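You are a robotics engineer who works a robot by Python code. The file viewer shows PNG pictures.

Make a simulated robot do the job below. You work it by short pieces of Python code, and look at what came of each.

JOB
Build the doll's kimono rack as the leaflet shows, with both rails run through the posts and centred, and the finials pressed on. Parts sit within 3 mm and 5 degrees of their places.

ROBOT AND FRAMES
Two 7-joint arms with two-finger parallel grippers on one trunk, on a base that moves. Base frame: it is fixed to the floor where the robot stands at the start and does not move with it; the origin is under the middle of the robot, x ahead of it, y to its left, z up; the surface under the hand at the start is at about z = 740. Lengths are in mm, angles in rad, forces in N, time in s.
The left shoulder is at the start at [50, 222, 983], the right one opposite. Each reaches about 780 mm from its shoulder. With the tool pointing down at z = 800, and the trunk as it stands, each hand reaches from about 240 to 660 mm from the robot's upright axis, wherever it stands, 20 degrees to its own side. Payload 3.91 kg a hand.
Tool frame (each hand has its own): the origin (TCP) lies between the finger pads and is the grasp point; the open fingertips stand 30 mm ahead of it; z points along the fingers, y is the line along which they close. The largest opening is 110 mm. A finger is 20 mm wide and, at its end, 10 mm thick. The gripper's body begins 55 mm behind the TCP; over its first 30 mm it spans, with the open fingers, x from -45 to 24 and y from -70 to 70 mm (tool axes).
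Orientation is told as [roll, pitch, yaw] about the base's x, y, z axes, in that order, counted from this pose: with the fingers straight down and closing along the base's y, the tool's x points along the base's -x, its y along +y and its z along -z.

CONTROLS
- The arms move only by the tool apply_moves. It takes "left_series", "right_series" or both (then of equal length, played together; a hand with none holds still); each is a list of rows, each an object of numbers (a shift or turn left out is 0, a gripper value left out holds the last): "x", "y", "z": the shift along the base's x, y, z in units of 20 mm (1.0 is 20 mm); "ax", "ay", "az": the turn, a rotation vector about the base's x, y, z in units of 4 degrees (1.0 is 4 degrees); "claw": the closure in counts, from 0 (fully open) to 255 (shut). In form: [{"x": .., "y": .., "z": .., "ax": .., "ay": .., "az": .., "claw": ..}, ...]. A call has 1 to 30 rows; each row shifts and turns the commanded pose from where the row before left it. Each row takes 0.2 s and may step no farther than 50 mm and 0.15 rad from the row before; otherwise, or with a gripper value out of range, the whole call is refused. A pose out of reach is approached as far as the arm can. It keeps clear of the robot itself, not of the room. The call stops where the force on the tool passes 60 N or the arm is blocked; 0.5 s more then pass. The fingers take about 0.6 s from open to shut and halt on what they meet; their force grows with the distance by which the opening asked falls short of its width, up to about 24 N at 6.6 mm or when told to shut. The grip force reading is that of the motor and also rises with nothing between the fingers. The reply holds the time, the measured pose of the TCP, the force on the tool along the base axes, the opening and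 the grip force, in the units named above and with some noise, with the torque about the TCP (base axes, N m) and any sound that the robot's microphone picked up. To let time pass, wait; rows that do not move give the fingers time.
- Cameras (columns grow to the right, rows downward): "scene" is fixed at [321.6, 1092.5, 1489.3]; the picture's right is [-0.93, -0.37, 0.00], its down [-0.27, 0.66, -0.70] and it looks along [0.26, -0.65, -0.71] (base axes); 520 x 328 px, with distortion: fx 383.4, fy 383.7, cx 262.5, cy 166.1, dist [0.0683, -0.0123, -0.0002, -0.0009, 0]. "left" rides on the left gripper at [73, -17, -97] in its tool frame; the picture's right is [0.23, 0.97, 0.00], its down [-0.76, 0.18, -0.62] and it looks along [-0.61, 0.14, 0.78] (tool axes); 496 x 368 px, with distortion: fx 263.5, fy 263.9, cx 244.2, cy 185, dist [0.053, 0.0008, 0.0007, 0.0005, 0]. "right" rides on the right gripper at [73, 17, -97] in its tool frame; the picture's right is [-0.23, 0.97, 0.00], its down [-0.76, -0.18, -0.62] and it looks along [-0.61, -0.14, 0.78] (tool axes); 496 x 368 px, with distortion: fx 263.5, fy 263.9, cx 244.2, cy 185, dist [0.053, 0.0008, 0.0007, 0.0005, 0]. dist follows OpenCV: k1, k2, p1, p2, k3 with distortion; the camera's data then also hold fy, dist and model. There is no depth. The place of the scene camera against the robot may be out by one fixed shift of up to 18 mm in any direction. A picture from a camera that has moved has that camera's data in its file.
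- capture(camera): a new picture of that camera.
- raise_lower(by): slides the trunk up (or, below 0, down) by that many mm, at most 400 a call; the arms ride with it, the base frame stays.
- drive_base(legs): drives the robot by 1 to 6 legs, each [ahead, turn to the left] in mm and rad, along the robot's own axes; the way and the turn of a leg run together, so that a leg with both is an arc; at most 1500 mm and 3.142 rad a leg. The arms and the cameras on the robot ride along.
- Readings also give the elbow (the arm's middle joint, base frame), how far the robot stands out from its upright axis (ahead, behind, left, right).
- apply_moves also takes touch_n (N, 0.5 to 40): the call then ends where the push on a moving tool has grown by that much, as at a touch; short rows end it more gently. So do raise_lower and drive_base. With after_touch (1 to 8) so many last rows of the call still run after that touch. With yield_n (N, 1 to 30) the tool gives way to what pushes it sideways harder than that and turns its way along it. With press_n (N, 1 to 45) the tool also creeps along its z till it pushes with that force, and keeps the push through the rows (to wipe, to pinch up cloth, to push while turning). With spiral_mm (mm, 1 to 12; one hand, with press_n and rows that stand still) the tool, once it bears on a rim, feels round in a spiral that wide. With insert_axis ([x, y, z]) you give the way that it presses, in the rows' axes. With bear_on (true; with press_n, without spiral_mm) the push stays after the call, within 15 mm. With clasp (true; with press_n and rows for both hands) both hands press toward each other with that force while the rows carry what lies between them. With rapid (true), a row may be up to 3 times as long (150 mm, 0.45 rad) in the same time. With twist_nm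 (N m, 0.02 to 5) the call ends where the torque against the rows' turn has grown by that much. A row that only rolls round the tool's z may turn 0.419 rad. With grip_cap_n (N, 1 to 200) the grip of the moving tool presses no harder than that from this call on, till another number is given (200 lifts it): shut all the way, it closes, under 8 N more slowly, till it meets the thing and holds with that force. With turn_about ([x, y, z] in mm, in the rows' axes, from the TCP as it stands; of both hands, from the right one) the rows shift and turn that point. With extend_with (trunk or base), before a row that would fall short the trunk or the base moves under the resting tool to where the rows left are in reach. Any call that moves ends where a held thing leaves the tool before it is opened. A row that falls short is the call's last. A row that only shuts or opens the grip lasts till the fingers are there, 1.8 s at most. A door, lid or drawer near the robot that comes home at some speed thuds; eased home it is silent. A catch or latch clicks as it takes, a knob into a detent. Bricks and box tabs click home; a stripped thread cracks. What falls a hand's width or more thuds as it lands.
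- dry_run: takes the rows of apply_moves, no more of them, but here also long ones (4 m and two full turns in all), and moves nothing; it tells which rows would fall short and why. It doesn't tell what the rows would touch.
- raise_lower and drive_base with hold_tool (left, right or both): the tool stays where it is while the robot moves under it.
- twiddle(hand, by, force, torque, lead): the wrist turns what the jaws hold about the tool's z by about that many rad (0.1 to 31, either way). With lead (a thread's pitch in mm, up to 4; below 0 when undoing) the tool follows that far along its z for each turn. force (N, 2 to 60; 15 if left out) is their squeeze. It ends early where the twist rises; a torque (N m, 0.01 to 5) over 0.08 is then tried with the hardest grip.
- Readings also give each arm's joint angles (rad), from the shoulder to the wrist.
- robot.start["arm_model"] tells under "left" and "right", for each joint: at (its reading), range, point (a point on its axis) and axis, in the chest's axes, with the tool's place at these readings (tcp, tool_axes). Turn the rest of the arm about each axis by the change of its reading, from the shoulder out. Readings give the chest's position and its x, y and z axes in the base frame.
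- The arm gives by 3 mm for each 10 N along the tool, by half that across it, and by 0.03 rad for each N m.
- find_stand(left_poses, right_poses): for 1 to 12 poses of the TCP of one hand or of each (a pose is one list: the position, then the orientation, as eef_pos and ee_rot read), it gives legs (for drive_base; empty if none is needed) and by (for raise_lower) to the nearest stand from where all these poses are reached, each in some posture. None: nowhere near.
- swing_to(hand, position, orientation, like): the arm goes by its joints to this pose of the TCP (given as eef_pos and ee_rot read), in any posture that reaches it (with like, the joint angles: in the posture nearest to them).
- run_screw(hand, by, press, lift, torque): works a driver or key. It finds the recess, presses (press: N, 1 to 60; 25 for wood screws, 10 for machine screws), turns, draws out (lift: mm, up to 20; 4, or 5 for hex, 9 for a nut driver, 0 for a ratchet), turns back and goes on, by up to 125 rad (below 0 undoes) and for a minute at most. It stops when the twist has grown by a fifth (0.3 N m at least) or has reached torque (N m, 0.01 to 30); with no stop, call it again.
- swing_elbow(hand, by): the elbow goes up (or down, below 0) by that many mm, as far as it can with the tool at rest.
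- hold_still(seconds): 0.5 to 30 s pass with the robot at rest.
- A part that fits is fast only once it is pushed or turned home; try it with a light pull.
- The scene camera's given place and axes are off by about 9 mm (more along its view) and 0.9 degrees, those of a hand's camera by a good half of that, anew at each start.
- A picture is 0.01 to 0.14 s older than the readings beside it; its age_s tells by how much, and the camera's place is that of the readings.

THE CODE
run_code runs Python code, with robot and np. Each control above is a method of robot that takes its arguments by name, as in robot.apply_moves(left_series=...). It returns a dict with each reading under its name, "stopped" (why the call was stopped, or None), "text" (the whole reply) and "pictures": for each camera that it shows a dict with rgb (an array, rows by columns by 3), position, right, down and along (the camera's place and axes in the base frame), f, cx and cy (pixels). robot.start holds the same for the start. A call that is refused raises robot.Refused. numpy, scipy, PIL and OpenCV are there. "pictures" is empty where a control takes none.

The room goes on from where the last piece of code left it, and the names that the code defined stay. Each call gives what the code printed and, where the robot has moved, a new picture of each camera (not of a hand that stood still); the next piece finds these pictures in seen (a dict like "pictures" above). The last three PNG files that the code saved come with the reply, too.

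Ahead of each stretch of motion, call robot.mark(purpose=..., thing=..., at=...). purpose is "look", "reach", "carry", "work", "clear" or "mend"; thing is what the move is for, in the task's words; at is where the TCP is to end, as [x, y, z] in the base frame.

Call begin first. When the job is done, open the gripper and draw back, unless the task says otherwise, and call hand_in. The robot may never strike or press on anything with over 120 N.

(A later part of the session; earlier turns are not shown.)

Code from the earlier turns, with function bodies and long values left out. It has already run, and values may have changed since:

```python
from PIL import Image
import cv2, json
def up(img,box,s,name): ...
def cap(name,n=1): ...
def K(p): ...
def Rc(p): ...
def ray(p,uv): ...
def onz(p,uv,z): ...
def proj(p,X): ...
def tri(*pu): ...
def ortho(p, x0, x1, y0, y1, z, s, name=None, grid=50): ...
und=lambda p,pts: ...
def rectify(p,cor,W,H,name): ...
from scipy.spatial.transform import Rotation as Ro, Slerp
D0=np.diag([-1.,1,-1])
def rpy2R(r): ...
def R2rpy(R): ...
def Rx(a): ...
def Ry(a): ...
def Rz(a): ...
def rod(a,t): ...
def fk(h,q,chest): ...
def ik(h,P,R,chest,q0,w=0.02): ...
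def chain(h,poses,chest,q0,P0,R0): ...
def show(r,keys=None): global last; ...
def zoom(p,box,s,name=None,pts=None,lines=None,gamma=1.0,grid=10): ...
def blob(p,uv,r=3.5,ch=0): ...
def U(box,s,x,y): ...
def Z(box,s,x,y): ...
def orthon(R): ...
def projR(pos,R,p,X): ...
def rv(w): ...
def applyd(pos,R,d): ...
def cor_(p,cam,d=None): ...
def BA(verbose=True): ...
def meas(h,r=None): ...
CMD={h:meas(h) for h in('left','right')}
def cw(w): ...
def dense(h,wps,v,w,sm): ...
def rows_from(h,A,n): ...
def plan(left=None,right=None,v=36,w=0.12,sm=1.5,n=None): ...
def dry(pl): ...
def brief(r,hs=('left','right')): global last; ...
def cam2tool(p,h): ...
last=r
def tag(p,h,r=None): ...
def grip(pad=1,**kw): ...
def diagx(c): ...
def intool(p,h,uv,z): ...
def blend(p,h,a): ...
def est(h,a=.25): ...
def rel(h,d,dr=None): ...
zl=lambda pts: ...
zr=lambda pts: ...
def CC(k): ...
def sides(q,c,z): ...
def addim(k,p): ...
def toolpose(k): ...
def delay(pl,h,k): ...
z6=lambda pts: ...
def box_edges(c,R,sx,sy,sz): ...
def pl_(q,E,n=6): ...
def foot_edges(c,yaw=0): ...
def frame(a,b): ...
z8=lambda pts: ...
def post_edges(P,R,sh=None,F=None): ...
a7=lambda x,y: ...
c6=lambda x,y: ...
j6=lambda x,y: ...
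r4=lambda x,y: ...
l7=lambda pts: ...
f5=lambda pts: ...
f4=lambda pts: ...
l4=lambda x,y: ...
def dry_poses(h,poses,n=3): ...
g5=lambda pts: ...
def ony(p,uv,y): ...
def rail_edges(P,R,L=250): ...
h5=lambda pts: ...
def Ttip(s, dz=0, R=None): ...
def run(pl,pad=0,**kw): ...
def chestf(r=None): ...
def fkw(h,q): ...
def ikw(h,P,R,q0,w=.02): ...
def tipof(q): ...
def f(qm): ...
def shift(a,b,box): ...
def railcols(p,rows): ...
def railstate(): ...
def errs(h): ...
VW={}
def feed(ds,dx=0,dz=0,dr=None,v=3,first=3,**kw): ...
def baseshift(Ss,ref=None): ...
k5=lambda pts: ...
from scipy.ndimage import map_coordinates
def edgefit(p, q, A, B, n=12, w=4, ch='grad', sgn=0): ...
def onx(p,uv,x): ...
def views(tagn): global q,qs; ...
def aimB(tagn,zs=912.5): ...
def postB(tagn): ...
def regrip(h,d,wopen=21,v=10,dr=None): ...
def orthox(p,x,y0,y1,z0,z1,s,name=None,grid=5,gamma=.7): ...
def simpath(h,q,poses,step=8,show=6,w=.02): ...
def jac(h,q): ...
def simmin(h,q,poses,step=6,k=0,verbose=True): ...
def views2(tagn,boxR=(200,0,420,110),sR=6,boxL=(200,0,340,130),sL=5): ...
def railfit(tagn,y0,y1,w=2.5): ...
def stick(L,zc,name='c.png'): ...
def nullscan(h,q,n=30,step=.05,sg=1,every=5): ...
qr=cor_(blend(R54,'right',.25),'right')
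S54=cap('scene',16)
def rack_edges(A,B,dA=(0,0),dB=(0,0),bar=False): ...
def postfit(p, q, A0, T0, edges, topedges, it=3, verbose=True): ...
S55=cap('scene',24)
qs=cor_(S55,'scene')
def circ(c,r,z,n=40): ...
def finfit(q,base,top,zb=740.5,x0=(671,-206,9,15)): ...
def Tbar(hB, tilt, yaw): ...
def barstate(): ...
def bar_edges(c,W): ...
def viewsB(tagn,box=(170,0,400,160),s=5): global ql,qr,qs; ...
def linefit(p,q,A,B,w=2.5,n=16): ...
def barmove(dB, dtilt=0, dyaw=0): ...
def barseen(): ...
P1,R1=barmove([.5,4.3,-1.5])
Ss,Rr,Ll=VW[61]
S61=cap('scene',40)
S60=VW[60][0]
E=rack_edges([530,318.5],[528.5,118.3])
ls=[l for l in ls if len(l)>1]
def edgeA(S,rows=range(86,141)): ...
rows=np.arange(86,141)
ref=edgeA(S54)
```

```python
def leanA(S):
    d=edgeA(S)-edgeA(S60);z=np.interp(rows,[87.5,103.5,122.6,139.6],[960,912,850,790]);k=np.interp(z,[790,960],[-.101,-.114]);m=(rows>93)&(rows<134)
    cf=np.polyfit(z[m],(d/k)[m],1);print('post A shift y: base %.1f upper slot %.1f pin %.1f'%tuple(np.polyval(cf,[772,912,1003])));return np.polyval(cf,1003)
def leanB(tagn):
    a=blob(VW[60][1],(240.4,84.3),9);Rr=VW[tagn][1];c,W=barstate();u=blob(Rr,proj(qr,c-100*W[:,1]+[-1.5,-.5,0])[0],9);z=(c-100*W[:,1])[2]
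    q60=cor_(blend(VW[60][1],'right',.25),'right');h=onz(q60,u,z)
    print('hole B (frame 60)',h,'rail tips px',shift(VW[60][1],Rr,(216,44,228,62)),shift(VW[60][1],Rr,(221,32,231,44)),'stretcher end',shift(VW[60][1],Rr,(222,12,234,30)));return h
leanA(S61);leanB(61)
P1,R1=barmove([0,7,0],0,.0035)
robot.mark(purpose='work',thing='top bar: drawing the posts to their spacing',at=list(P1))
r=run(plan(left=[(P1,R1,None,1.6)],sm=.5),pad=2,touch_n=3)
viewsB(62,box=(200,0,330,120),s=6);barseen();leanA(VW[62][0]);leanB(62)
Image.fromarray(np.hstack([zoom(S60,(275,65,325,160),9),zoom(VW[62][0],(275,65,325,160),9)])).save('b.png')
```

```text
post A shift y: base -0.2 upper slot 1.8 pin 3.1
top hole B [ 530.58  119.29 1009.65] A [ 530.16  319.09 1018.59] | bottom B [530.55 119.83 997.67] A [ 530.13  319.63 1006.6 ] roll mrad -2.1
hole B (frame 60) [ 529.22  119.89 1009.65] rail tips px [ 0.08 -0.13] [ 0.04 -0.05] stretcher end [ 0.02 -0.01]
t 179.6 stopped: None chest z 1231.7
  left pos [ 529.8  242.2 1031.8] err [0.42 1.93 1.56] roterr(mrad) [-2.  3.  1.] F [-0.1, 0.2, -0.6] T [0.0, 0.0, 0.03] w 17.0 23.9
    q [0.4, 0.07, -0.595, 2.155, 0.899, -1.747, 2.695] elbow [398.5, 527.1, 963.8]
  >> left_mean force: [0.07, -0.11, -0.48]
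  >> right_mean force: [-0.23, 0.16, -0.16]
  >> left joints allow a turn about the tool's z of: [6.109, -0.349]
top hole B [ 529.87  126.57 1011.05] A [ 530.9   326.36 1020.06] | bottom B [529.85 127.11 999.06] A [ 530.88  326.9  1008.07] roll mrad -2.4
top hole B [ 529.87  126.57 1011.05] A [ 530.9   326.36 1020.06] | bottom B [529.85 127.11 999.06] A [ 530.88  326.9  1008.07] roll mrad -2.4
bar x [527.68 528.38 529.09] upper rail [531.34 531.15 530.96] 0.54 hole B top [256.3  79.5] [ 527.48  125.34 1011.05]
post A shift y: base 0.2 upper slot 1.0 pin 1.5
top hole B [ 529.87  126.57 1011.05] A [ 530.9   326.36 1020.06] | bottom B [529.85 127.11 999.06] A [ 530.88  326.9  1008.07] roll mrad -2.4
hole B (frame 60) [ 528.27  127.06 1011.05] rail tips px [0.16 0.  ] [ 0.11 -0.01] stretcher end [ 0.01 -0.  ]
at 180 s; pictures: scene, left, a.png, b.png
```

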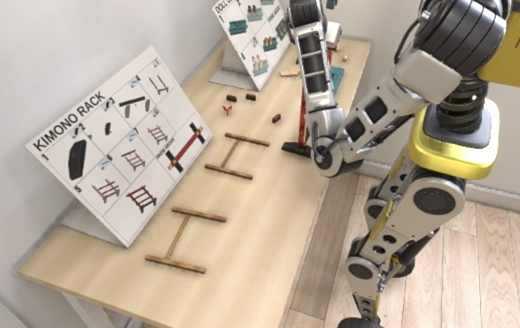

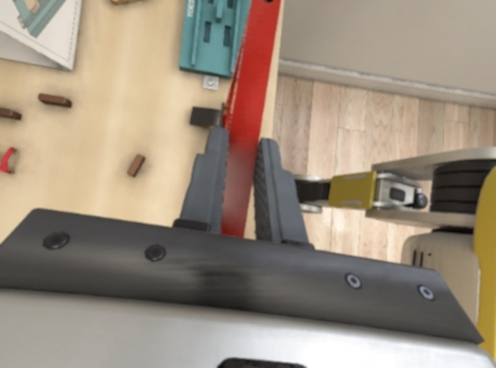

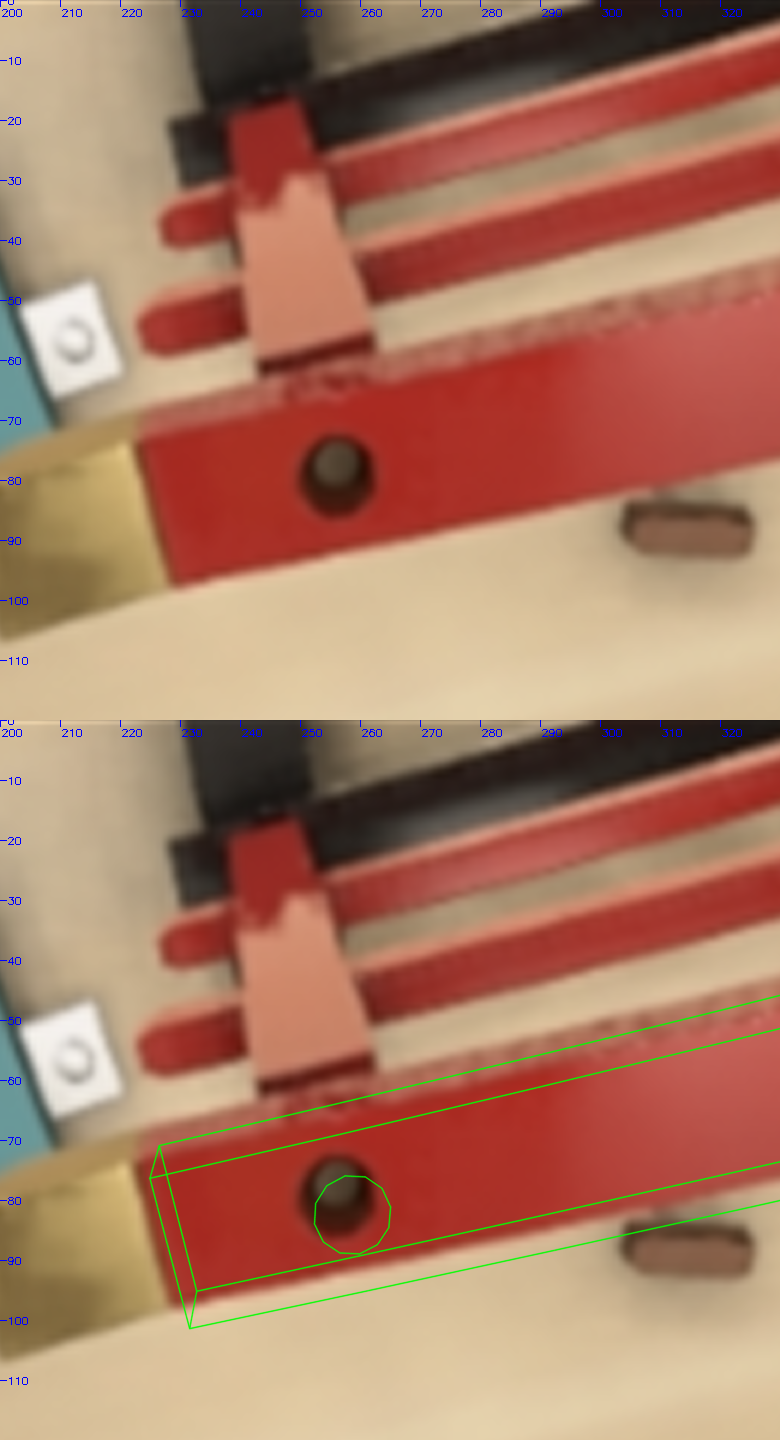

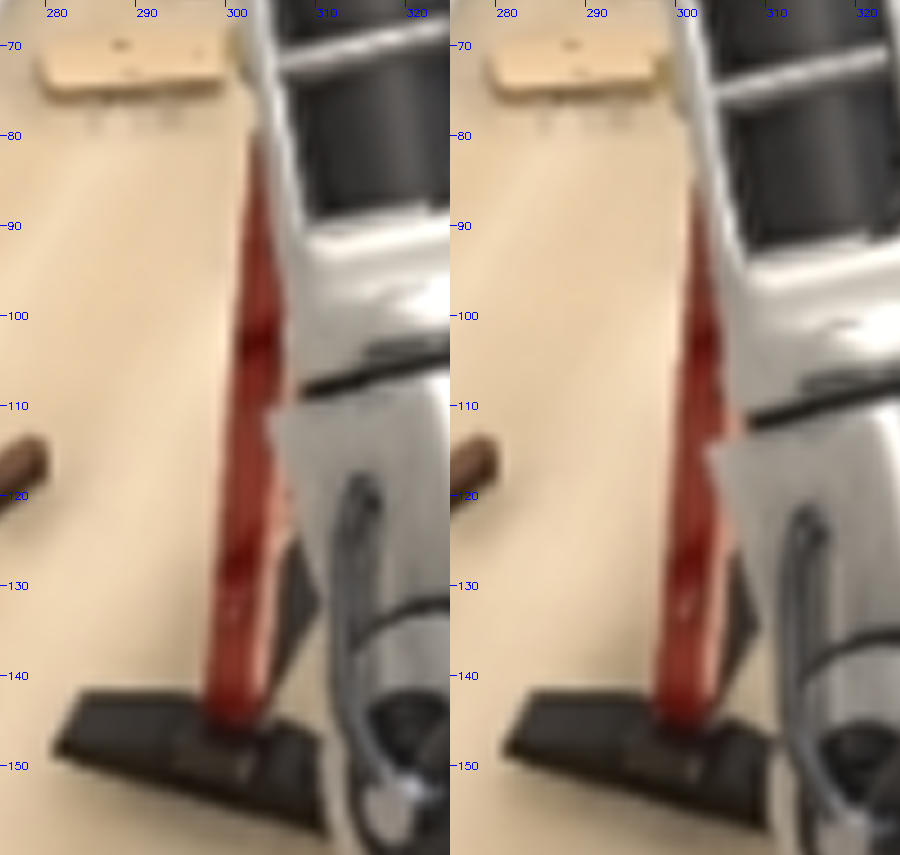

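```python
for nm,S in(('61',S61),('62',VW[62][0])):
    d=edgeA(S)-edgeA(S60);print(nm,[float(np.round(d[i:i+8].mean(),3)) for i in range(0,55,8)])
def tips(tagn):
    Rr=VW[tagn][1];q60=cor_(blend(VW[60][1],'right',.25),'right');im=np.asarray(Rr['rgb'],float);o=[]
    for z,row0,c0 in((911.9,55,222),(831.9,37.5,226)):
        # sub-pixel column of the tip along the rail's centre line
        ys=np.arange(86,104,.1);U=proj(q60,np.c_[np.full(len(ys),529.2),ys,np.full(len(ys),z+2)])
        g=map_coordinates(im[...,1],[U[:,1],U[:,0]],order=3);h=(g[:15].mean()+g[-25:].mean())/2;i=np.argmax(g<h);o.append(round(ys[i],2))
    print('rail tips y (frame 60): upper %.1f lower %.1f'%tuple(o));return o
for k in(59,60,61,62):tips(k)
P1,R1=barmove([.7,-5.2,0])
robot.mark(purpose='work',thing='top bar: near hole over its pin',at=list(P1))
r=run(plan(left=[(P1,R1,None,1.6)],sm=.5),pad=2,touch_n=3)
viewsB(63,box=(200,0,330,120),s=6);barseen();leanA(VW[63][0]);leanB(63);tips(63)
d=edgeA(VW[63][0])-edgeA(S60);print([float(np.round(d[i:i+8].mean(),3)) for i in range(0,55,8)])
```

```text
61 [-0.297, -0.249, -0.172, -0.137, -0.092, -0.072, -0.035]
62 [-0.326, -0.098, -0.148, -0.071, -0.075, -0.053, -0.017]
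rail tips y (frame 60): upper 94.7 lower 96.2
rail tips y (frame 60): upper 95.1 lower 96.2
rail tips y (frame 60): upper 96.8 lower 97.0
rail tips y (frame 60): upper 97.0 lower 97.1
t 181.2 stopped: None chest z 1231.7
  left pos [ 531.4  236.8 1031.5] err [1.32 1.73 1.26] roterr(mrad) [-2.  3.  1.] F [-0.2, -0.3, -0.6] T [0.02, -0.01, 0.0] w 17.0 23.8
    q [0.405, 0.059, -0.604, 2.142, 0.888, -1.74, 2.695] elbow [396.1, 526.5, 965.5]
  >> left_mean force: [-0.07, -0.33, -0.34]
  >> right_mean force: [-0.02, -0.03, -0.34]
  >> left joints allow a turn about the tool's z of: [6.109, -0.349]
top hole B [ 530.44  121.93 1009.94] A [ 531.63  321.72 1019.05] | bottom B [530.4  122.48 997.96] A [ 531.6   322.27 1007.07] roll mrad -3.1
top hole B [ 530.44  121.93 1009.94] A [ 531.63  321.72 1019.05] | bottom B [530.4  122.48 997.96] A [ 531.6   322.27 1007.07] roll mrad -3.1
bar x [529.04 530.07 531.1 ] upper rail [531.49 531.27 531.04] 0.57 hole B top [249.7  82.9] [ 529.02  120.4  1009.94]
post A shift y: base 1.0 upper slot -2.2 pin -4.2
top hole B [ 530.44  121.93 1009.94] A [ 531.63  321.72 1019.05] | bottom B [530.4  122.48 997.96] A [ 531.6   322.27 1007.07] roll mrad -3.1
hole B (frame 60) [ 529.8   122.13 1009.94] rail tips px [-0.    0.04] [-0.01  0.04] stretcher end [0.01 0.01]
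rail tips y (frame 60): upper 93.6 lower 95.8
[0.256, 0.331, 0.178, 0.172, 0.06, 0.055, 0.023]
at 181 s; pictures: scene, left, a.png, b.png
```

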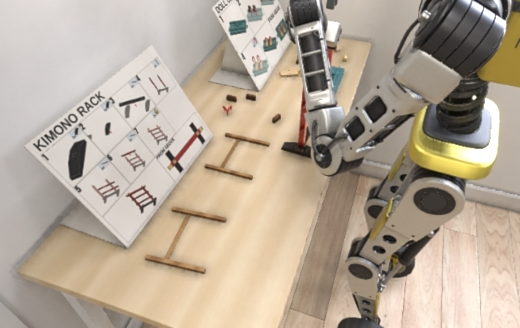

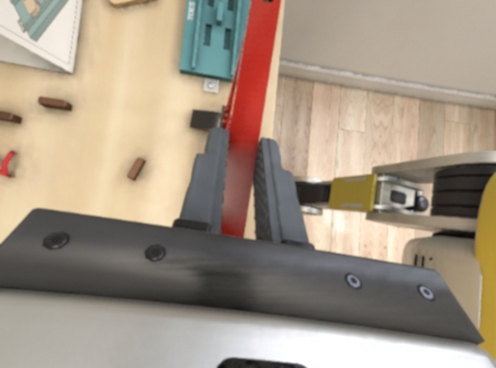

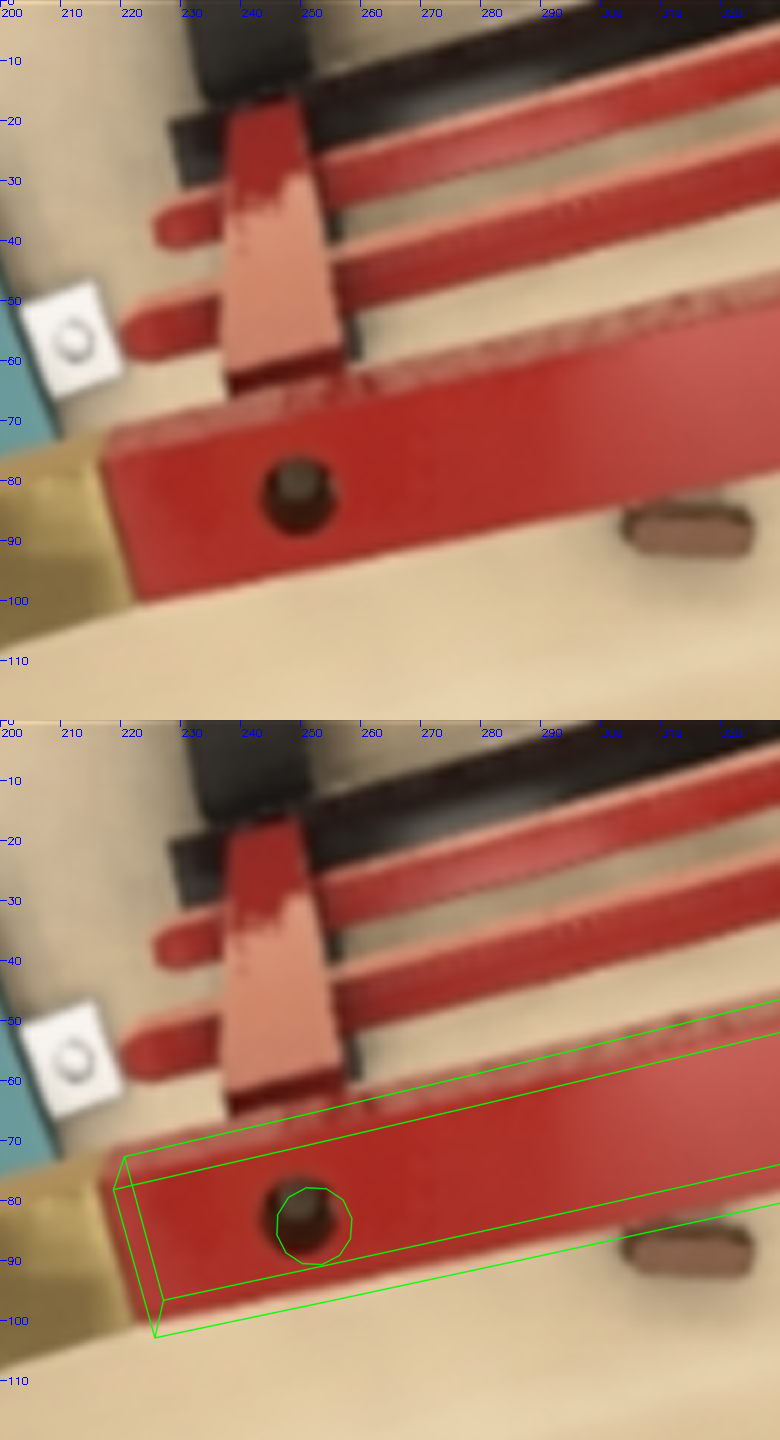

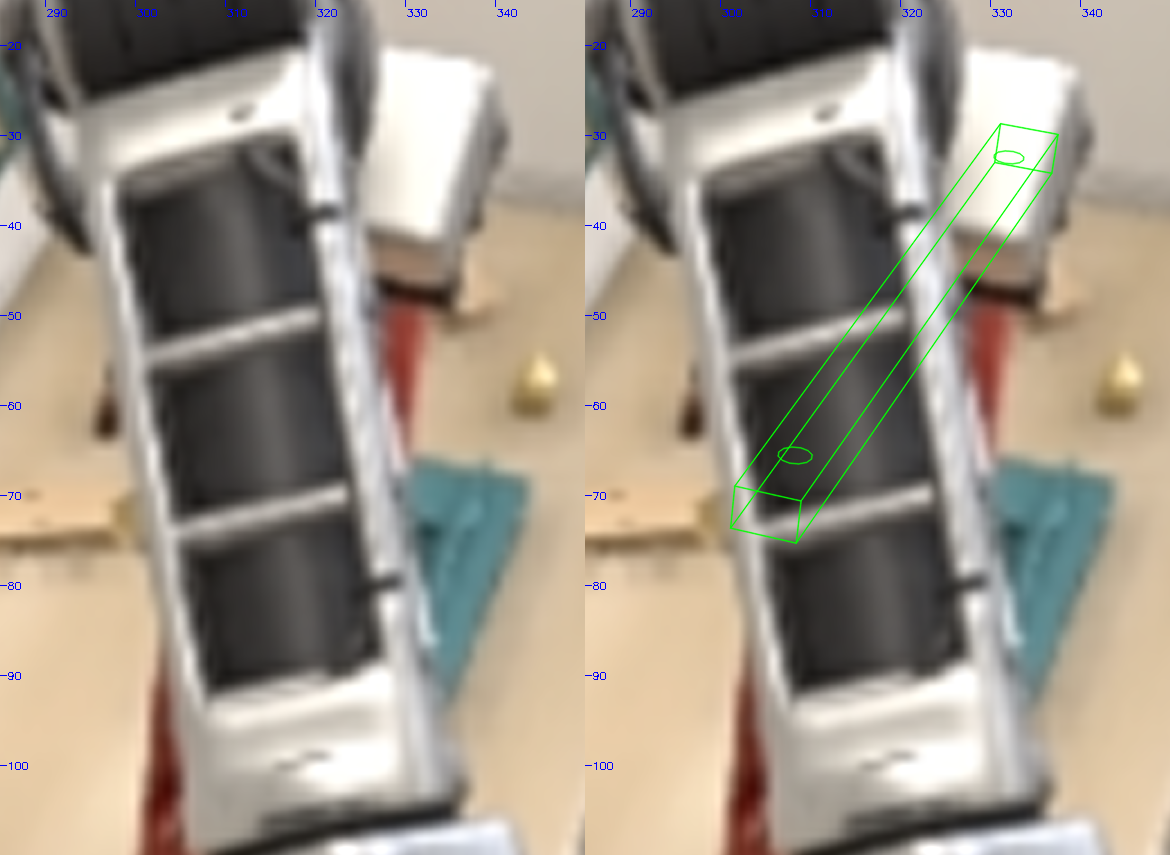

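```python
q60=cor_(blend(VW[60][1],'right',.25),'right')
def barseen2(tagn):
    Rr=VW[tagn][1];c,W=barstate();o=[]
    for dx,dz in((9,0),(-9,-12)):
        cf,s=linefit(Rr,q60,c-86*W[:,1]+(dx-1.2)*W[:,0]+dz*W[:,2],c-17*W[:,1]+(dx-.8)*W[:,0]+dz*W[:,2]);o.append(np.polyval(cf,[117,217,317])-dx)
    cf,s=linefit(Rr,q60,np.array([533.8,150,917.9]),np.array([534.3,265,917.9]),w=2)
    print('frame 60: bar x',np.mean(o,0),'upper rail',np.polyval(cf,[117,217,317])-4,s.round(2))
barseen2(63)
P1,R1=barmove([-.6,-6.5,0],0,-.004)
robot.mark(purpose='work',thing='top bar: near hole over its pin',at=list(P1))
r=run(plan(left=[(P1,R1,None,1.6)],sm=.5),pad=2,touch_n=3)
viewsB(64,box=(200,0,330,120),s=6);barseen2(64);leanA(VW[64][0]);leanB(64);tips(64)
d=edgeA(VW[64][0])-edgeA(S60);print([float(np.round(d[i:i+8].mean(),3)) for i in range(0,55,8)])
Image.fromarray(np.hstack([zoom(S54,(285,60,325,160),9),zoom(S60,(285,60,325,160),9),zoom(VW[64][0],(285,60,325,160),9)])).save('b.png')
```

```text
top hole B [ 530.44  121.93 1009.94] A [ 531.63  321.72 1019.05] | bottom B [530.4  122.48 997.96] A [ 531.6   322.27 1007.07] roll mrad -3.1
frame 60: bar x [529.64 530.83 532.02] upper rail [529.71 529.86 530.01] 0.29
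t 183.0 stopped: None chest z 1231.7
  left pos [ 529.9  228.8 1032.2] err [0.88 0.23 1.96] roterr(mrad) [-2.  4.  6.] F [-0.3, 0.2, -0.3] T [-0.02, -0.01, 0.01] w 17.0 24.2
    q [0.408, 0.044, -0.623, 2.136, 0.866, -1.735, 2.71] elbow [395.9, 519.2, 965.2]
  >> left_mean force: [-0.12, 0.03, -0.54]
  >> right_mean force: [0.3, 0.05, 0.2]
  >> left joints allow a turn about the tool's z of: [6.283, -0.349]
top hole B [ 530.87  114.24 1011.2 ] A [ 530.3   314.03 1020.28] | bottom B [530.82 114.78 999.22] A [ 530.25  314.58 1008.29] roll mrad -4.0
top hole B [ 530.87  114.24 1011.2 ] A [ 530.3   314.03 1020.28] | bottom B [530.82 114.78 999.22] A [ 530.25  314.58 1008.29] roll mrad -4.0
frame 60: bar x [528.96 529.4  529.85] upper rail [529.38 530.17 530.97] 0.54
post A shift y: base 0.2 upper slot -1.9 pin -3.3
top hole B [ 530.87  114.24 1011.2 ] A [ 530.3   314.03 1020.28] | bottom B [530.82 114.78 999.22] A [ 530.25  314.58 1008.29] roll mrad -4.0
hole B (frame 60) [ 529.04  114.84 1011.2 ] rail tips px [-0.16  0.17] [-0.11  0.04] stretcher end [0.01 0.01]
rail tips y (frame 60): upper 92.2 lower 94.6
[0.372, 0.249, 0.248, 0.108, 0.088, 0.081, 0.016]
at 183 s; pictures: scene, left, a.png, b.png
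```

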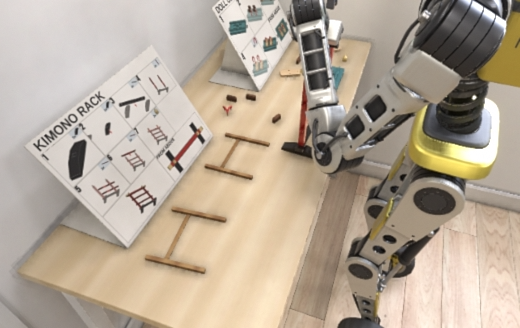

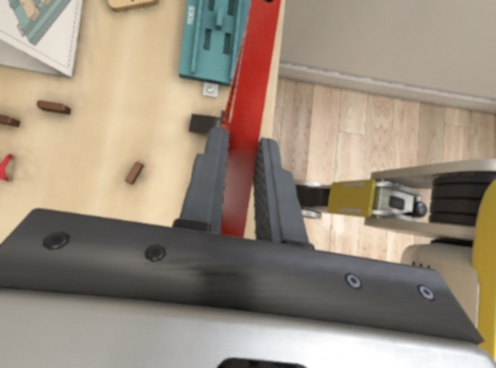

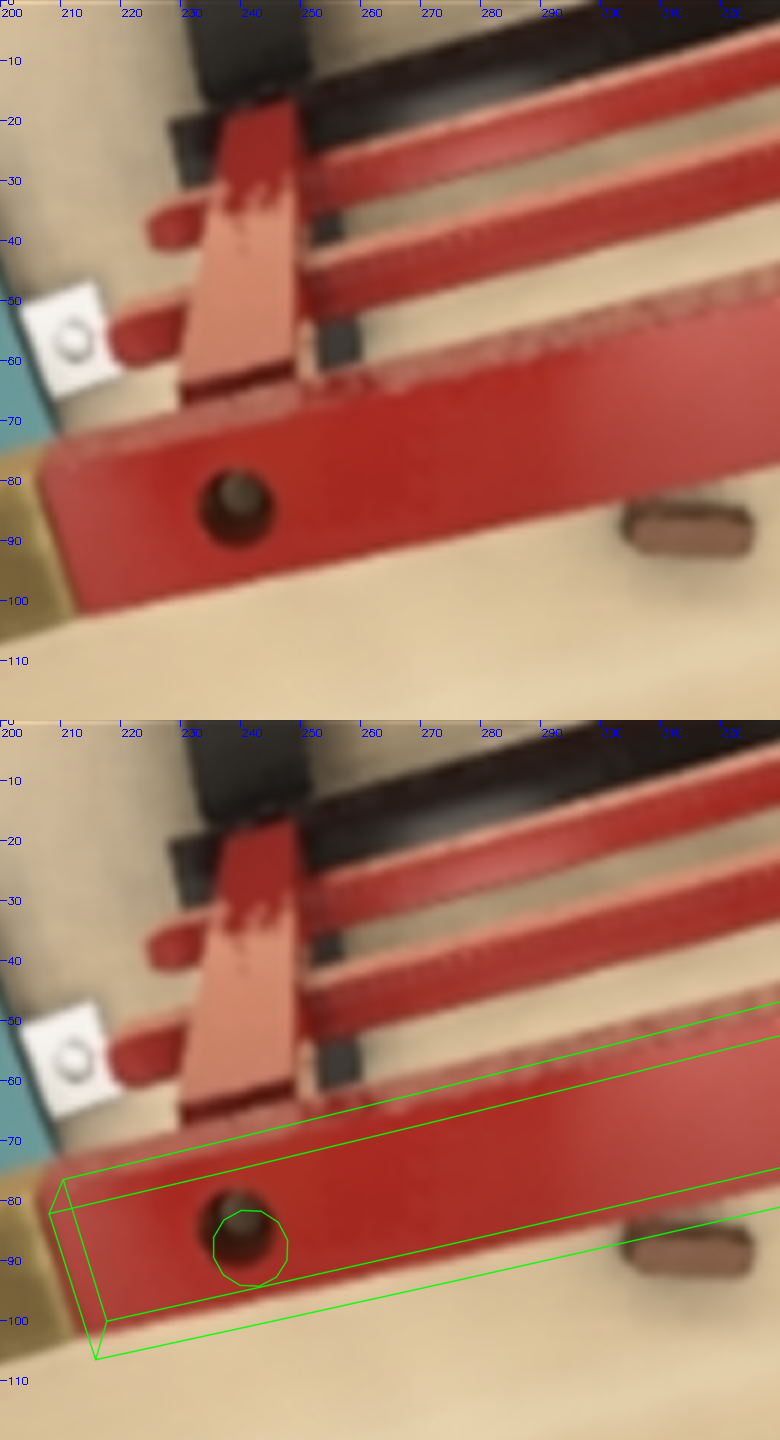

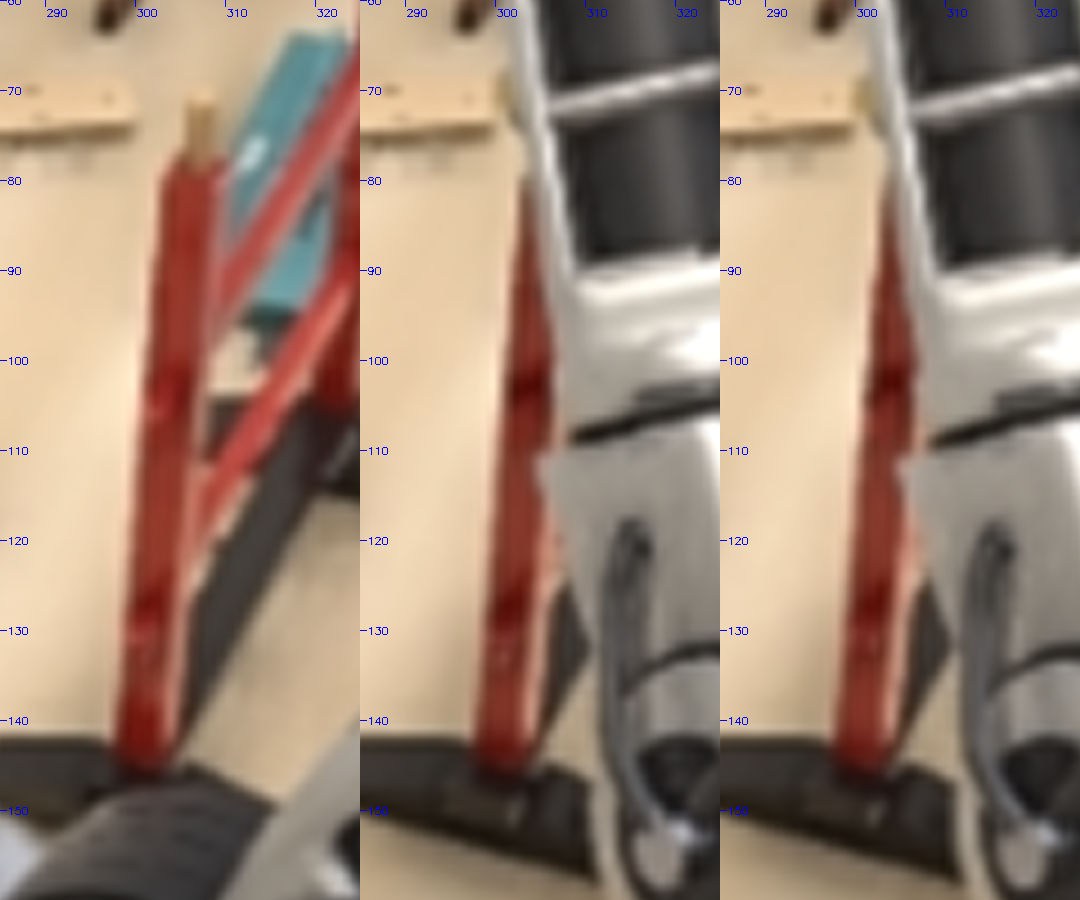

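```python
P1,R1=barmove([.2,.5,-1.5],-2.2)
robot.mark(purpose='carry',thing='top bar onto the near pin',at=list(P1))
P,R=CMD['left']
r=run(plan(left=[(P1,R1,None,1.2)],w=.008,sm=.5),pad=2,touch_n=2.5)
viewsB(65,box=(200,0,330,120),s=6);barseen2(65);leanA(VW[65][0]);leanB(65);tips(65)
print([np.round(VW[65][2]['rgb'][:6,266:269,0].mean(1))])
Image.fromarray(np.hstack([zoom(VW[64][0],(285,60,325,160),9),zoom(VW[65][0],(285,60,325,160),9)])).save('b.png')
```

```text
t 184.6 stopped: stopped in row 6 (left hand): the force on the tool changed by as much as was asked; the commanded pose now lies on the row's line, as far along as the tool got chest z 1231.7
  left pos [ 530.2  230.  1029.4] err [0. 0. 0.] roterr(mrad) [0. 0. 0.] F [0.0, -0.4, 0.5] T [0.0, 0.02, -0.02] w 17.0 24.0
    q [0.386, 0.054, -0.614, 2.14, 0.869, -1.707, 2.686] elbow [392.7, 521.6, 961.4]
  >> left joints allow a turn about the tool's z of: [6.283, -0.349]
  >> stopped in row 6 (left hand): the force on the tool changed by as much as was asked; the commanded pose now lies on the row's line, as far along as the tool got
top hole B [ 530.76  114.37 1010.92] A [ 530.49  314.32 1015.49] | bottom B [530.78 114.64 998.92] A [ 530.52  314.59 1003.5 ] roll mrad 1.9
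top hole B [ 530.76  114.37 1010.92] A [ 530.49  314.32 1015.49] | bottom B [530.78 114.64 998.92] A [ 530.52  314.59 1003.5 ] roll mrad 1.9
frame 60: bar x [528.24 529.66 531.08] upper rail [529.04 530.25 531.47] 0.37
post A shift y: base 0.2 upper slot -0.9 pin -1.6
top hole B [ 530.76  114.37 1010.92] A [ 530.49  314.32 1015.49] | bottom B [530.78 114.64 998.92] A [ 530.52  314.59 1003.5 ] roll mrad 1.9
hole B (frame 60) [ 528.4   115.37 1010.92] rail tips px [-0.11  0.23] [-0.14  0.06] stretcher end [ 0.04 -0.  ]
rail tips y (frame 60): upper 92.9 lower 94.8
[array([ 79., 110., 132., 141., 146., 153.])]
at 185 s; pictures: scene, a.png, b.png
```

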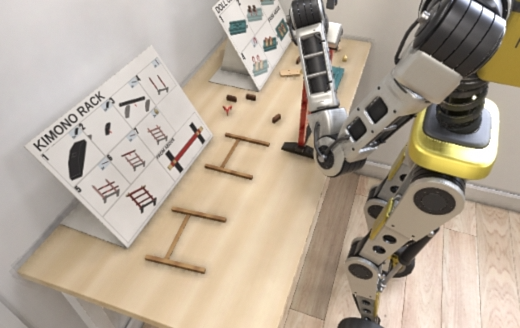

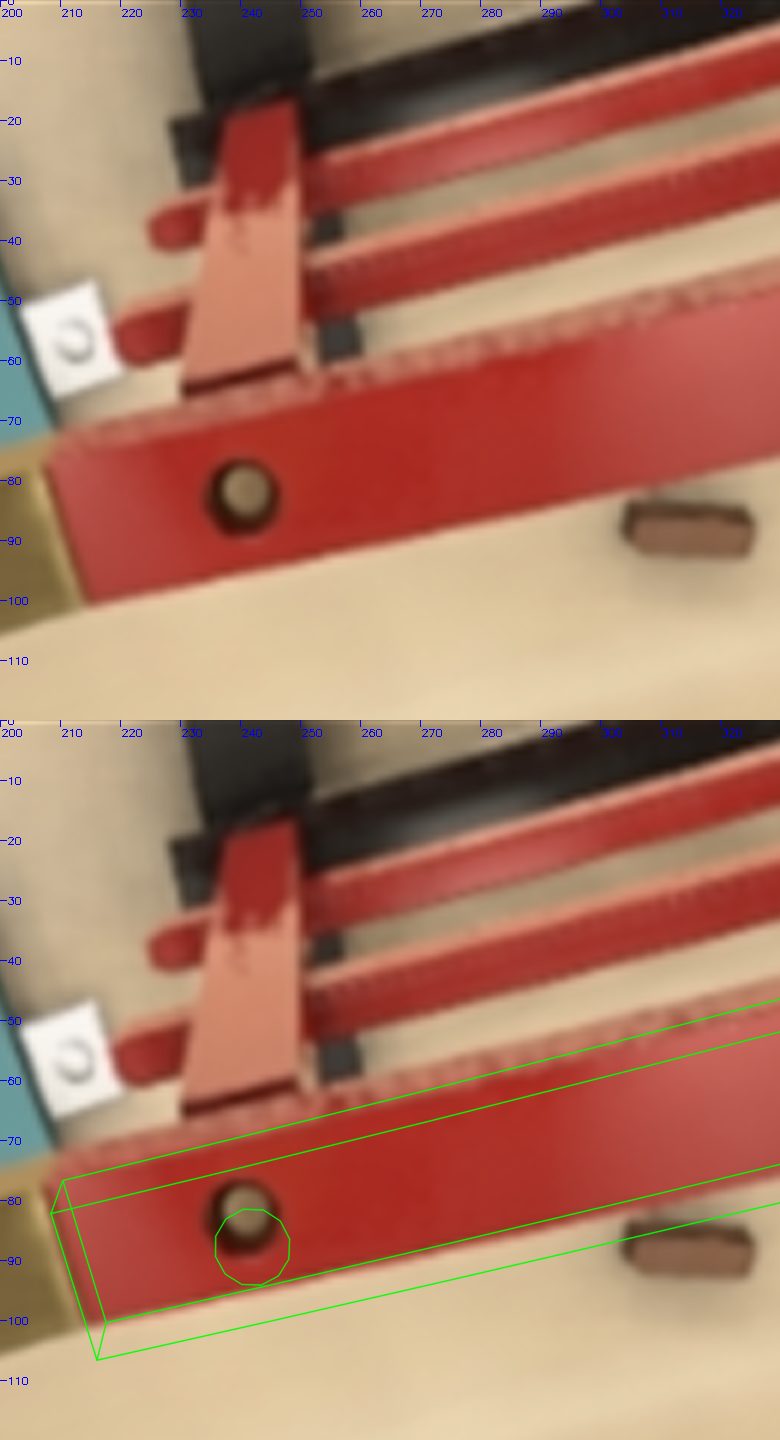

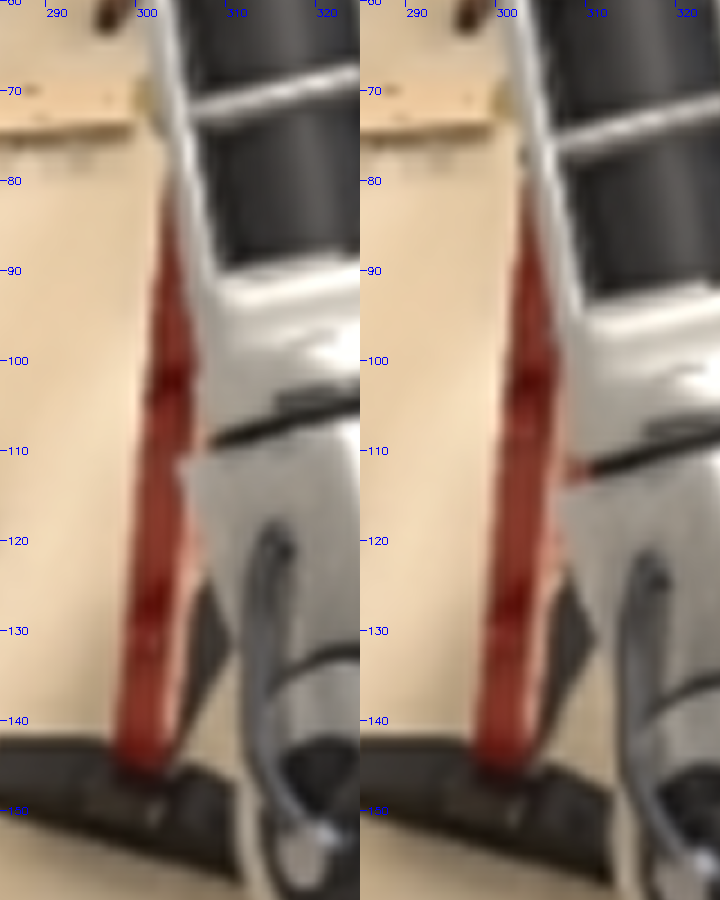

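```python
def fakecam(P,R,h='right'):
    p=dict(VW[65][1] if h=='right' else VW[65][2]);P0,R0=cam2tool(p,h);d=R@R0.T
    q=cor_(p,h);q['position']=P+d@(q['position']-P0)
    for k in('right','down','along'):q[k]=d@q[k]
    return q
tg=np.array([[530,316,982.3],[530,316,1016],[529,115,982.3],[529,115,1010],[530,345,912],[530,95,912]])
Pl,Rl=est('left')
def inleft(X):
    t=Rl.T@(X-Pl)
    body=(-45<t[0]<24 and abs(t[1])<70 and -130<t[2]<-55);fin=(abs(t[0])<13 and 8<abs(t[1])<30 and -55<=t[2]<30)
    return body or fin
for Pc,yaw,pit in(([456,127,1074],15,0),([465,130,1065],20,8),([470,135,1060],25,12),([460,140,1055],20,12),([455,150,1050],18,15),([460,120,1060],30,15)):
    Rn=Rz(yaw)@Ry(-pit)@D0;q=fakecam(np.array(Pc,float),Rn);U=proj(q,tg)
    occ=[any(inleft(q['position']+(X-q['position'])*s) for s in np.linspace(0,.99,150)) for X in tg]
    corners=[np.array(Pc)+Rn@np.array([a_,b_,c_]) for a_ in(-45,24) for b_ in(-70,70) for c_ in(-55,-130)]
    LC=[Pl+Rl@np.array([a_,b_,c_]) for a_ in np.linspace(-45,24,4) for b_ in np.linspace(-70,70,6) for c_ in np.linspace(-55,-130,4)]+[Pl+Rl@np.array([73,-17,-97])]+[Pl+Rl@np.array([0,20,c_]) for c_ in(-50,-25,0,25)]
    dmin=min(np.linalg.norm(a_-b_) for a_ in corners for b_ in LC)
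    print(Pc,yaw,pit,'cam',q['position'].round(),U.round().astype(int).tolist(),occ,'gap',round(dmin))
    o=simmin('right',last['right_joint angles'],[(Pc,Rn)])
```

```text
[456, 127, 1074] 15 0 cam [ 379.  129. 1173.] [[444, 188], [470, 215], [224, 182], [222, 203], [433, 149], [210, 144]] [False, False, False, False, False, False] gap 65
  -> [ 456.  127. 1074.] [ 1.79  0.96 -1.63  2.54  1.74 -1.53  1.29] elbow [ 431. -161. 1271.] wrist [ 456.  127. 1264.] margin -0.03 q2max 0.97
[465, 130, 1065] 20 8 cam [ 376.  120. 1153.] [[428, 178], [450, 207], [210, 163], [208, 187], [420, 135], [194, 117]] [False, False, False, False, False, False] gap 62
  -> [ 465.  130. 1065.] [ 1.77  1.   -1.65  2.61  1.56 -1.48  1.24] elbow [ 423. -167. 1265.] wrist [ 440.  121. 1253.] margin -0.1 q2max 1.0
[470, 135, 1060] 25 12 cam [ 377.  115. 1142.] [[409, 178], [427, 208], [195, 153], [193, 178], [404, 134], [179, 101]] [False, False, False, False, False, False] gap 57
  -> [ 470.  135. 1060.] [ 1.74  1.02 -1.67  2.63  1.47 -1.43  1.17] elbow [ 420. -170. 1260.] wrist [ 434.  118. 1246.] margin -0.12 q2max 1.02
[460, 140, 1055] 20 12 cam [ 366.  128. 1137.] [[417, 178], [436, 209], [195, 167], [193, 194], [411, 131], [179, 116]] [False, False, False, False, False, False] gap 50
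  -> [ 460.  140. 1055.] [ 1.74  0.97 -1.68  2.67  1.43 -1.45  1.34] elbow [ 432. -161. 1260.] wrist [ 423.  126. 1241.] margin -0.15 q2max 0.98
[455, 150, 1050] 18 15 cam [ 356.  140. 1127.] [[410, 174], [428, 205], [184, 171], [182, 198], [407, 123], [169, 116]] [False, False, False, False, False, False] gap 41
  -> [ 455.  150. 1050.] [ 1.72  0.91 -1.71  2.71  1.33 -1.45  1.48] elbow [ 446. -150. 1259.] wrist [ 408.  135. 1234.] margin -0.19 q2max 0.97
[460, 120, 1060] 30 15 cam [ 365.   90. 1137.] [[396, 187], [411, 216], [204, 156], [203, 182], [392, 144], [185, 101]] [False, False, False, False, False, False] gap 71
  -> [ 460.  120. 1060.] [ 1.73  1.16 -1.66  2.71  1.43 -1.4   1.02] elbow [ 384. -191. 1252.] wrist [ 417.   95. 1244.] margin -0.19 q2max 1.16
at 185 s; pictures: none, as the robot has not moved
```

```python
from matplotlib.path import Path as MP
```

```text
Traceback (most recent call last):
  File "code125", line 1, in <module>
    from matplotlib.path import Path as MP
ModuleNotFoundError: No module named 'matplotlib'
at 185 s; pictures: none, as the robot has not moved
```

```python
own=np.array([(0,300),(20,272),(145,250),(195,135),(220,132),(250,122),(275,125),(305,225),(450,208),(496,255),(496,368),(0,368)],np.float32)
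sh=np.array(fkw('right',np.array(last['right_joint angles']))[2][1])
LC=np.array([Pl+Rl@np.array([a_,b_,c_]) for a_ in np.linspace(-45,24,4) for b_ in np.linspace(-70,70,8) for c_ in np.linspace(-55,-130,4)]+[Pl+Rl@np.array([73,-17,-97])+d for d in([0,0,0],[-22,0,0],[0,-22,0])]+[Pl+Rl@np.array([0,s_*28,c_]) for s_ in(-1,1) for c_ in(-50,-25,0,25)])
RK=np.array([[x_,y_,z_] for x_ in(520,538) for y_ in np.arange(70,340,10) for z_ in(1000,1020)]+[[522,y_,z_] for y_ in(108,124) for z_ in(940,960,980)])
body=np.array([[a_,b_,c_] for a_ in(-45,-10,24) for b_ in np.linspace(-70,70,5) for c_ in(-55,-90,-130)]+[[a_,b_,c_] for a_ in(-12,12) for b_ in(-25,25) for c_ in(-30,0,33)])
rng=np.random.default_rng(0);res=[];P0=CMD['right'][0]
tg2=np.array([[530,316,982.3],[530,316,1016],[522,324,982.3],[522,308,982.3]])
base=fakecam(np.zeros(3),np.eye(3))
for i in range(30000):
    Pc=np.array([rng.uniform(450,540),rng.uniform(60,190),rng.uniform(1020,1110)]);yaw=rng.uniform(0,55);pit=rng.uniform(-5,25);rol=rng.uniform(-10,25)
    Rn=Rz(yaw)@Ry(-pit)@Rx(rol)@D0
    if np.linalg.norm(Pc-190*Rn[:,2]-sh)<232: continue
    q=dict(base);q['position']=Pc+Rn@base['position']
    for k in('right','down','along'):q[k]=Rn@base[k]
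    U=proj(q,tg2)
    if (U[:,0]>470).any() or (U[:,1]<20).any() or any(cv2.pointPolygonTest(own,(float(u[0]),float(u[1])),True)>-10 for u in U): continue
    B_w=Pc+body@Rn.T;g1=np.linalg.norm(B_w[:,None]-LC[None],axis=2).min();g2=np.linalg.norm(B_w[:,None]-RK[None],axis=2).min()
    if g1<40 or g2<22: continue
    S_=np.linspace(0,.99,120)[:,None];ok=True
    for X in tg2:
        t=(q['position']+(X-q['position'])*S_-Pl)@Rl
        if (((t[:,0]>-47)&(t[:,0]<26)&(abs(t[:,1])<72)&(t[:,2]<-53))|((abs(t[:,0])<15)&(abs(t[:,1])<32)&(t[:,2]>=-55)&(t[:,2]<31))).any(): ok=False;break
    if not ok: continue
    d=tg2[0]-q['position'];el=np.degrees(np.arctan2(-d[2],np.hypot(d[0],d[1])));az=np.degrees(np.arctan2(d[0],d[1]))
    res.append((np.linalg.norm(Pc-P0)+2*np.degrees(np.linalg.norm(Ro.from_matrix(Rn@D0.T).as_rotvec())),Pc.round(),round(yaw),round(pit),round(rol),round(np.linalg.norm(d)),round(el),round(az),round(g1),round(g2),U[:2].round().tolist()))
res.sort(key=lambda x:x[0]);print(len(res))
for x in res[:12]:print(x)
res.sort(key=lambda x:-x[7]);print()
for x in res[:6]:print(x)
```

```text
0
at 185 s; pictures: none, as the robot has not moved
```

```python
from collections import Counter
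print(sh);cnt=Counter();res=[]
for i in range(60000):
    Pc=np.array([rng.uniform(430,520),rng.uniform(0,200),rng.uniform(960,1110)]);yaw=rng.uniform(0,70);pit=rng.uniform(-5,35);rol=rng.uniform(-10,35)
    Rn=Rz(yaw)@Ry(-pit)@Rx(rol)@D0
    if np.linalg.norm(Pc-190*Rn[:,2]-sh)<230: cnt['fold']+=1;continue
    q=dict(base);q['position']=Pc+Rn@base['position']
    for k in('right','down','along'):q[k]=Rn@base[k]
    U=proj(q,tg2)
    if (U[:,0]>478).any() or (U[:,1]<15).any() or any(cv2.pointPolygonTest(own,(float(u[0]),float(u[1])),True)>-7 for u in U): cnt['view']+=1;continue
    B_w=Pc+body@Rn.T;g1=np.linalg.norm(B_w[:,None]-LC[None],axis=2).min();g2=np.linalg.norm(B_w[:,None]-RK[None],axis=2).min()
    if g1<35 or g2<20: cnt['gap']+=1;continue
    S_=np.linspace(0,.99,120)[:,None];oc=[]
    for X in tg2:
        t=(q['position']+(X-q['position'])*S_-Pl)@Rl
        oc.append(bool((((t[:,0]>-45)&(t[:,0]<24)&(abs(t[:,1])<70)&(t[:,2]<-55))|((abs(t[:,0])<13)&(abs(t[:,1])<30)&(t[:,2]>=-55)&(t[:,2]<30))).any()))
    if oc[0] or oc[2] or oc[3]: cnt['occ']+=1;continue
    d=tg2[0]-q['position'];el=np.degrees(np.arctan2(-d[2],np.hypot(d[0],d[1])));az=np.degrees(np.arctan2(d[0],d[1]))
    res.append((round(np.linalg.norm(Pc-P0)+2*np.degrees(np.linalg.norm(Ro.from_matrix(Rn@D0.T).as_rotvec()))),Pc.round(),round(yaw),round(pit),round(rol),round(np.linalg.norm(d)),round(el),round(az),round(g1),round(g2),U[:2].round().tolist(),oc[1]))
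print(cnt,len(res));res.sort(key=lambda x:x[0])
for x in res[:12]:print(x)
print()
for x in [x for x in res if not x[-1]][:10]:print(x)
```

```text
[ 253.6    76.19 1231.7 ]
Counter({'fold': 31554, 'view': 22183, 'gap': 2722, 'occ': 1980}) 1561
(70, array([ 492.,  133., 1106.]), 5, 2, 4, 306, 47, 34, 36, 54, [[440.0, 91.0], [469.0, 107.0]], True)
(70, array([ 503.,  124., 1086.]), 6, 3, 10, 299, 42, 29, 40, 30, [[441.0, 83.0], [475.0, 98.0]], True)
(74, array([ 491.,  131., 1100.]), 6, 4, 5, 304, 44, 34, 38, 48, [[441.0, 93.0], [470.0, 111.0]], True)
(78, array([ 492.,  120., 1091.]), 4, -1, 12, 311, 43, 29, 49, 37, [[433.0, 94.0], [466.0, 105.0]], True)
(79, array([ 498.,  102., 1104.]), 14, 7, 5, 330, 40, 28, 64, 51, [[449.0, 103.0], [477.0, 121.0]], True)
(80, array([ 504.,  113., 1098.]), 2, 7, 18, 320, 40, 27, 71, 41, [[406.0, 47.0], [437.0, 58.0]], True)
(82, array([ 506.,  121., 1102.]), 21, 6, -2, 311, 42, 29, 40, 50, [[452.0, 130.0], [476.0, 153.0]], True)
(85, array([ 507.,  129., 1078.]), 4, 3, 18, 296, 40, 27, 46, 20, [[409.0, 73.0], [443.0, 84.0]], True)
(88, array([ 488.,  131., 1107.]), 13, -2, 5, 317, 46, 31, 40, 54, [[422.0, 134.0], [446.0, 150.0]], True)
(89, array([ 501.,  122., 1084.]), 1, 5, 19, 306, 39, 28, 59, 26, [[404.0, 61.0], [437.0, 72.0]], True)
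(90, array([ 515.,  117., 1092.]), 25, 14, 4, 315, 37, 25, 53, 36, [[423.0, 112.0], [445.0, 136.0]], True)
(92, array([ 470.,  121., 1096.]), 3, -3, 7, 317, 44, 34, 52, 56, [[442.0, 123.0], [474.0, 138.0]], True)

(109, array([ 471.,  141., 1077.]), 13, -2, -1, 290, 42, 39, 39, 41, [[448.0, 173.0], [475.0, 199.0]], False)
(119, array([ 468.,  147., 1098.]), 16, -2, 5, 311, 45, 37, 42, 55, [[393.0, 164.0], [413.0, 183.0]], False)
(137, array([ 472.,  153., 1037.]), 9, -4, 12, 267, 37, 36, 37, 35, [[429.0, 171.0], [467.0, 194.0]], False)
(137, array([ 469.,  154., 1036.]), 9, -3, 11, 266, 37, 37, 38, 37, [[432.0, 174.0], [470.0, 199.0]], False)
(139, array([ 478.,  130., 1041.]), 4, 0, 23, 291, 33, 30, 49, 30, [[412.0, 124.0], [450.0, 137.0]], False)
(153, array([ 479.,  131., 1043.]), 8, 4, 30, 300, 30, 29, 47, 26, [[375.0, 125.0], [408.0, 138.0]], False)
(156, array([ 466.,  167., 1066.]), 20, -4, 18, 290, 41, 34, 36, 41, [[352.0, 186.0], [376.0, 204.0]], False)
(160, array([ 463.,  150., 1057.]), 12, -4, 28, 300, 36, 32, 51, 47, [[357.0, 164.0], [386.0, 176.0]], False)
(166, array([ 465.,  163., 1042.]), 12, -2, 24, 280, 35, 35, 37, 41, [[366.0, 171.0], [397.0, 189.0]], False)
(168, array([ 484.,  109., 1014.]), 5, 8, 30, 300, 23, 28, 66, 20, [[423.0, 105.0], [465.0, 120.0]], False)
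at 185 s; pictures: none, as the robot has not moved
```

```python
Pv=np.array([472,145,1064.]);Rv=Rz(12)@Ry(3)@Rx(8)@D0
q=fakecam(Pv,Rv);print(proj(q,tg).round())
pl=plan(right=[(Pv,Rv,None,20)],w=.08,sm=1.2)
o=simmin('right',last['right_joint angles'],[(Pv,Rv)])
if dry(pl):
    robot.mark(purpose='look',thing='near pin under the top bar',at=list(Pv))
    r=run(pl,pad=1)
    R66=tag(cap('right',20),'right');qr=cor_(blend(R66,'right',.25),'right')
    Image.fromarray(zoom(R66,(350,100,496,230),9,gamma=.7)).save('a.png')
```

```text
[[421. 168.]
 [451. 189.]
 [194. 189.]
 [192. 209.]
 [402. 134.]
 [177. 154.]]
  -> [ 472.  145. 1064.] [ 1.72  0.97 -1.64  2.44  1.76 -1.43  1.23] elbow [ 431. -162. 1257.] wrist [ 487.  121. 1252.] margin 0.07 q2max 0.97
7 rows: every row is in reach
t 186.4 stopped: None chest z 1231.7
  right pos [ 471.8  145.3 1063.4] err [-0.2  0.3 -0.6] roterr(mrad) [-1. -7.  2.] F [-0.5, -1.6, 0.5] T [-0.02, 0.02, -0.05] w 16.2 23.9
    q [1.702, 0.97, -1.62, 2.45, 1.749, -1.436, 1.243] elbow [429.9, -161.3, 1255.2]
  >> right joints allow a turn about the tool's z of: [1.745, -4.189]
at 186 s; pictures: scene, right, a.png
```

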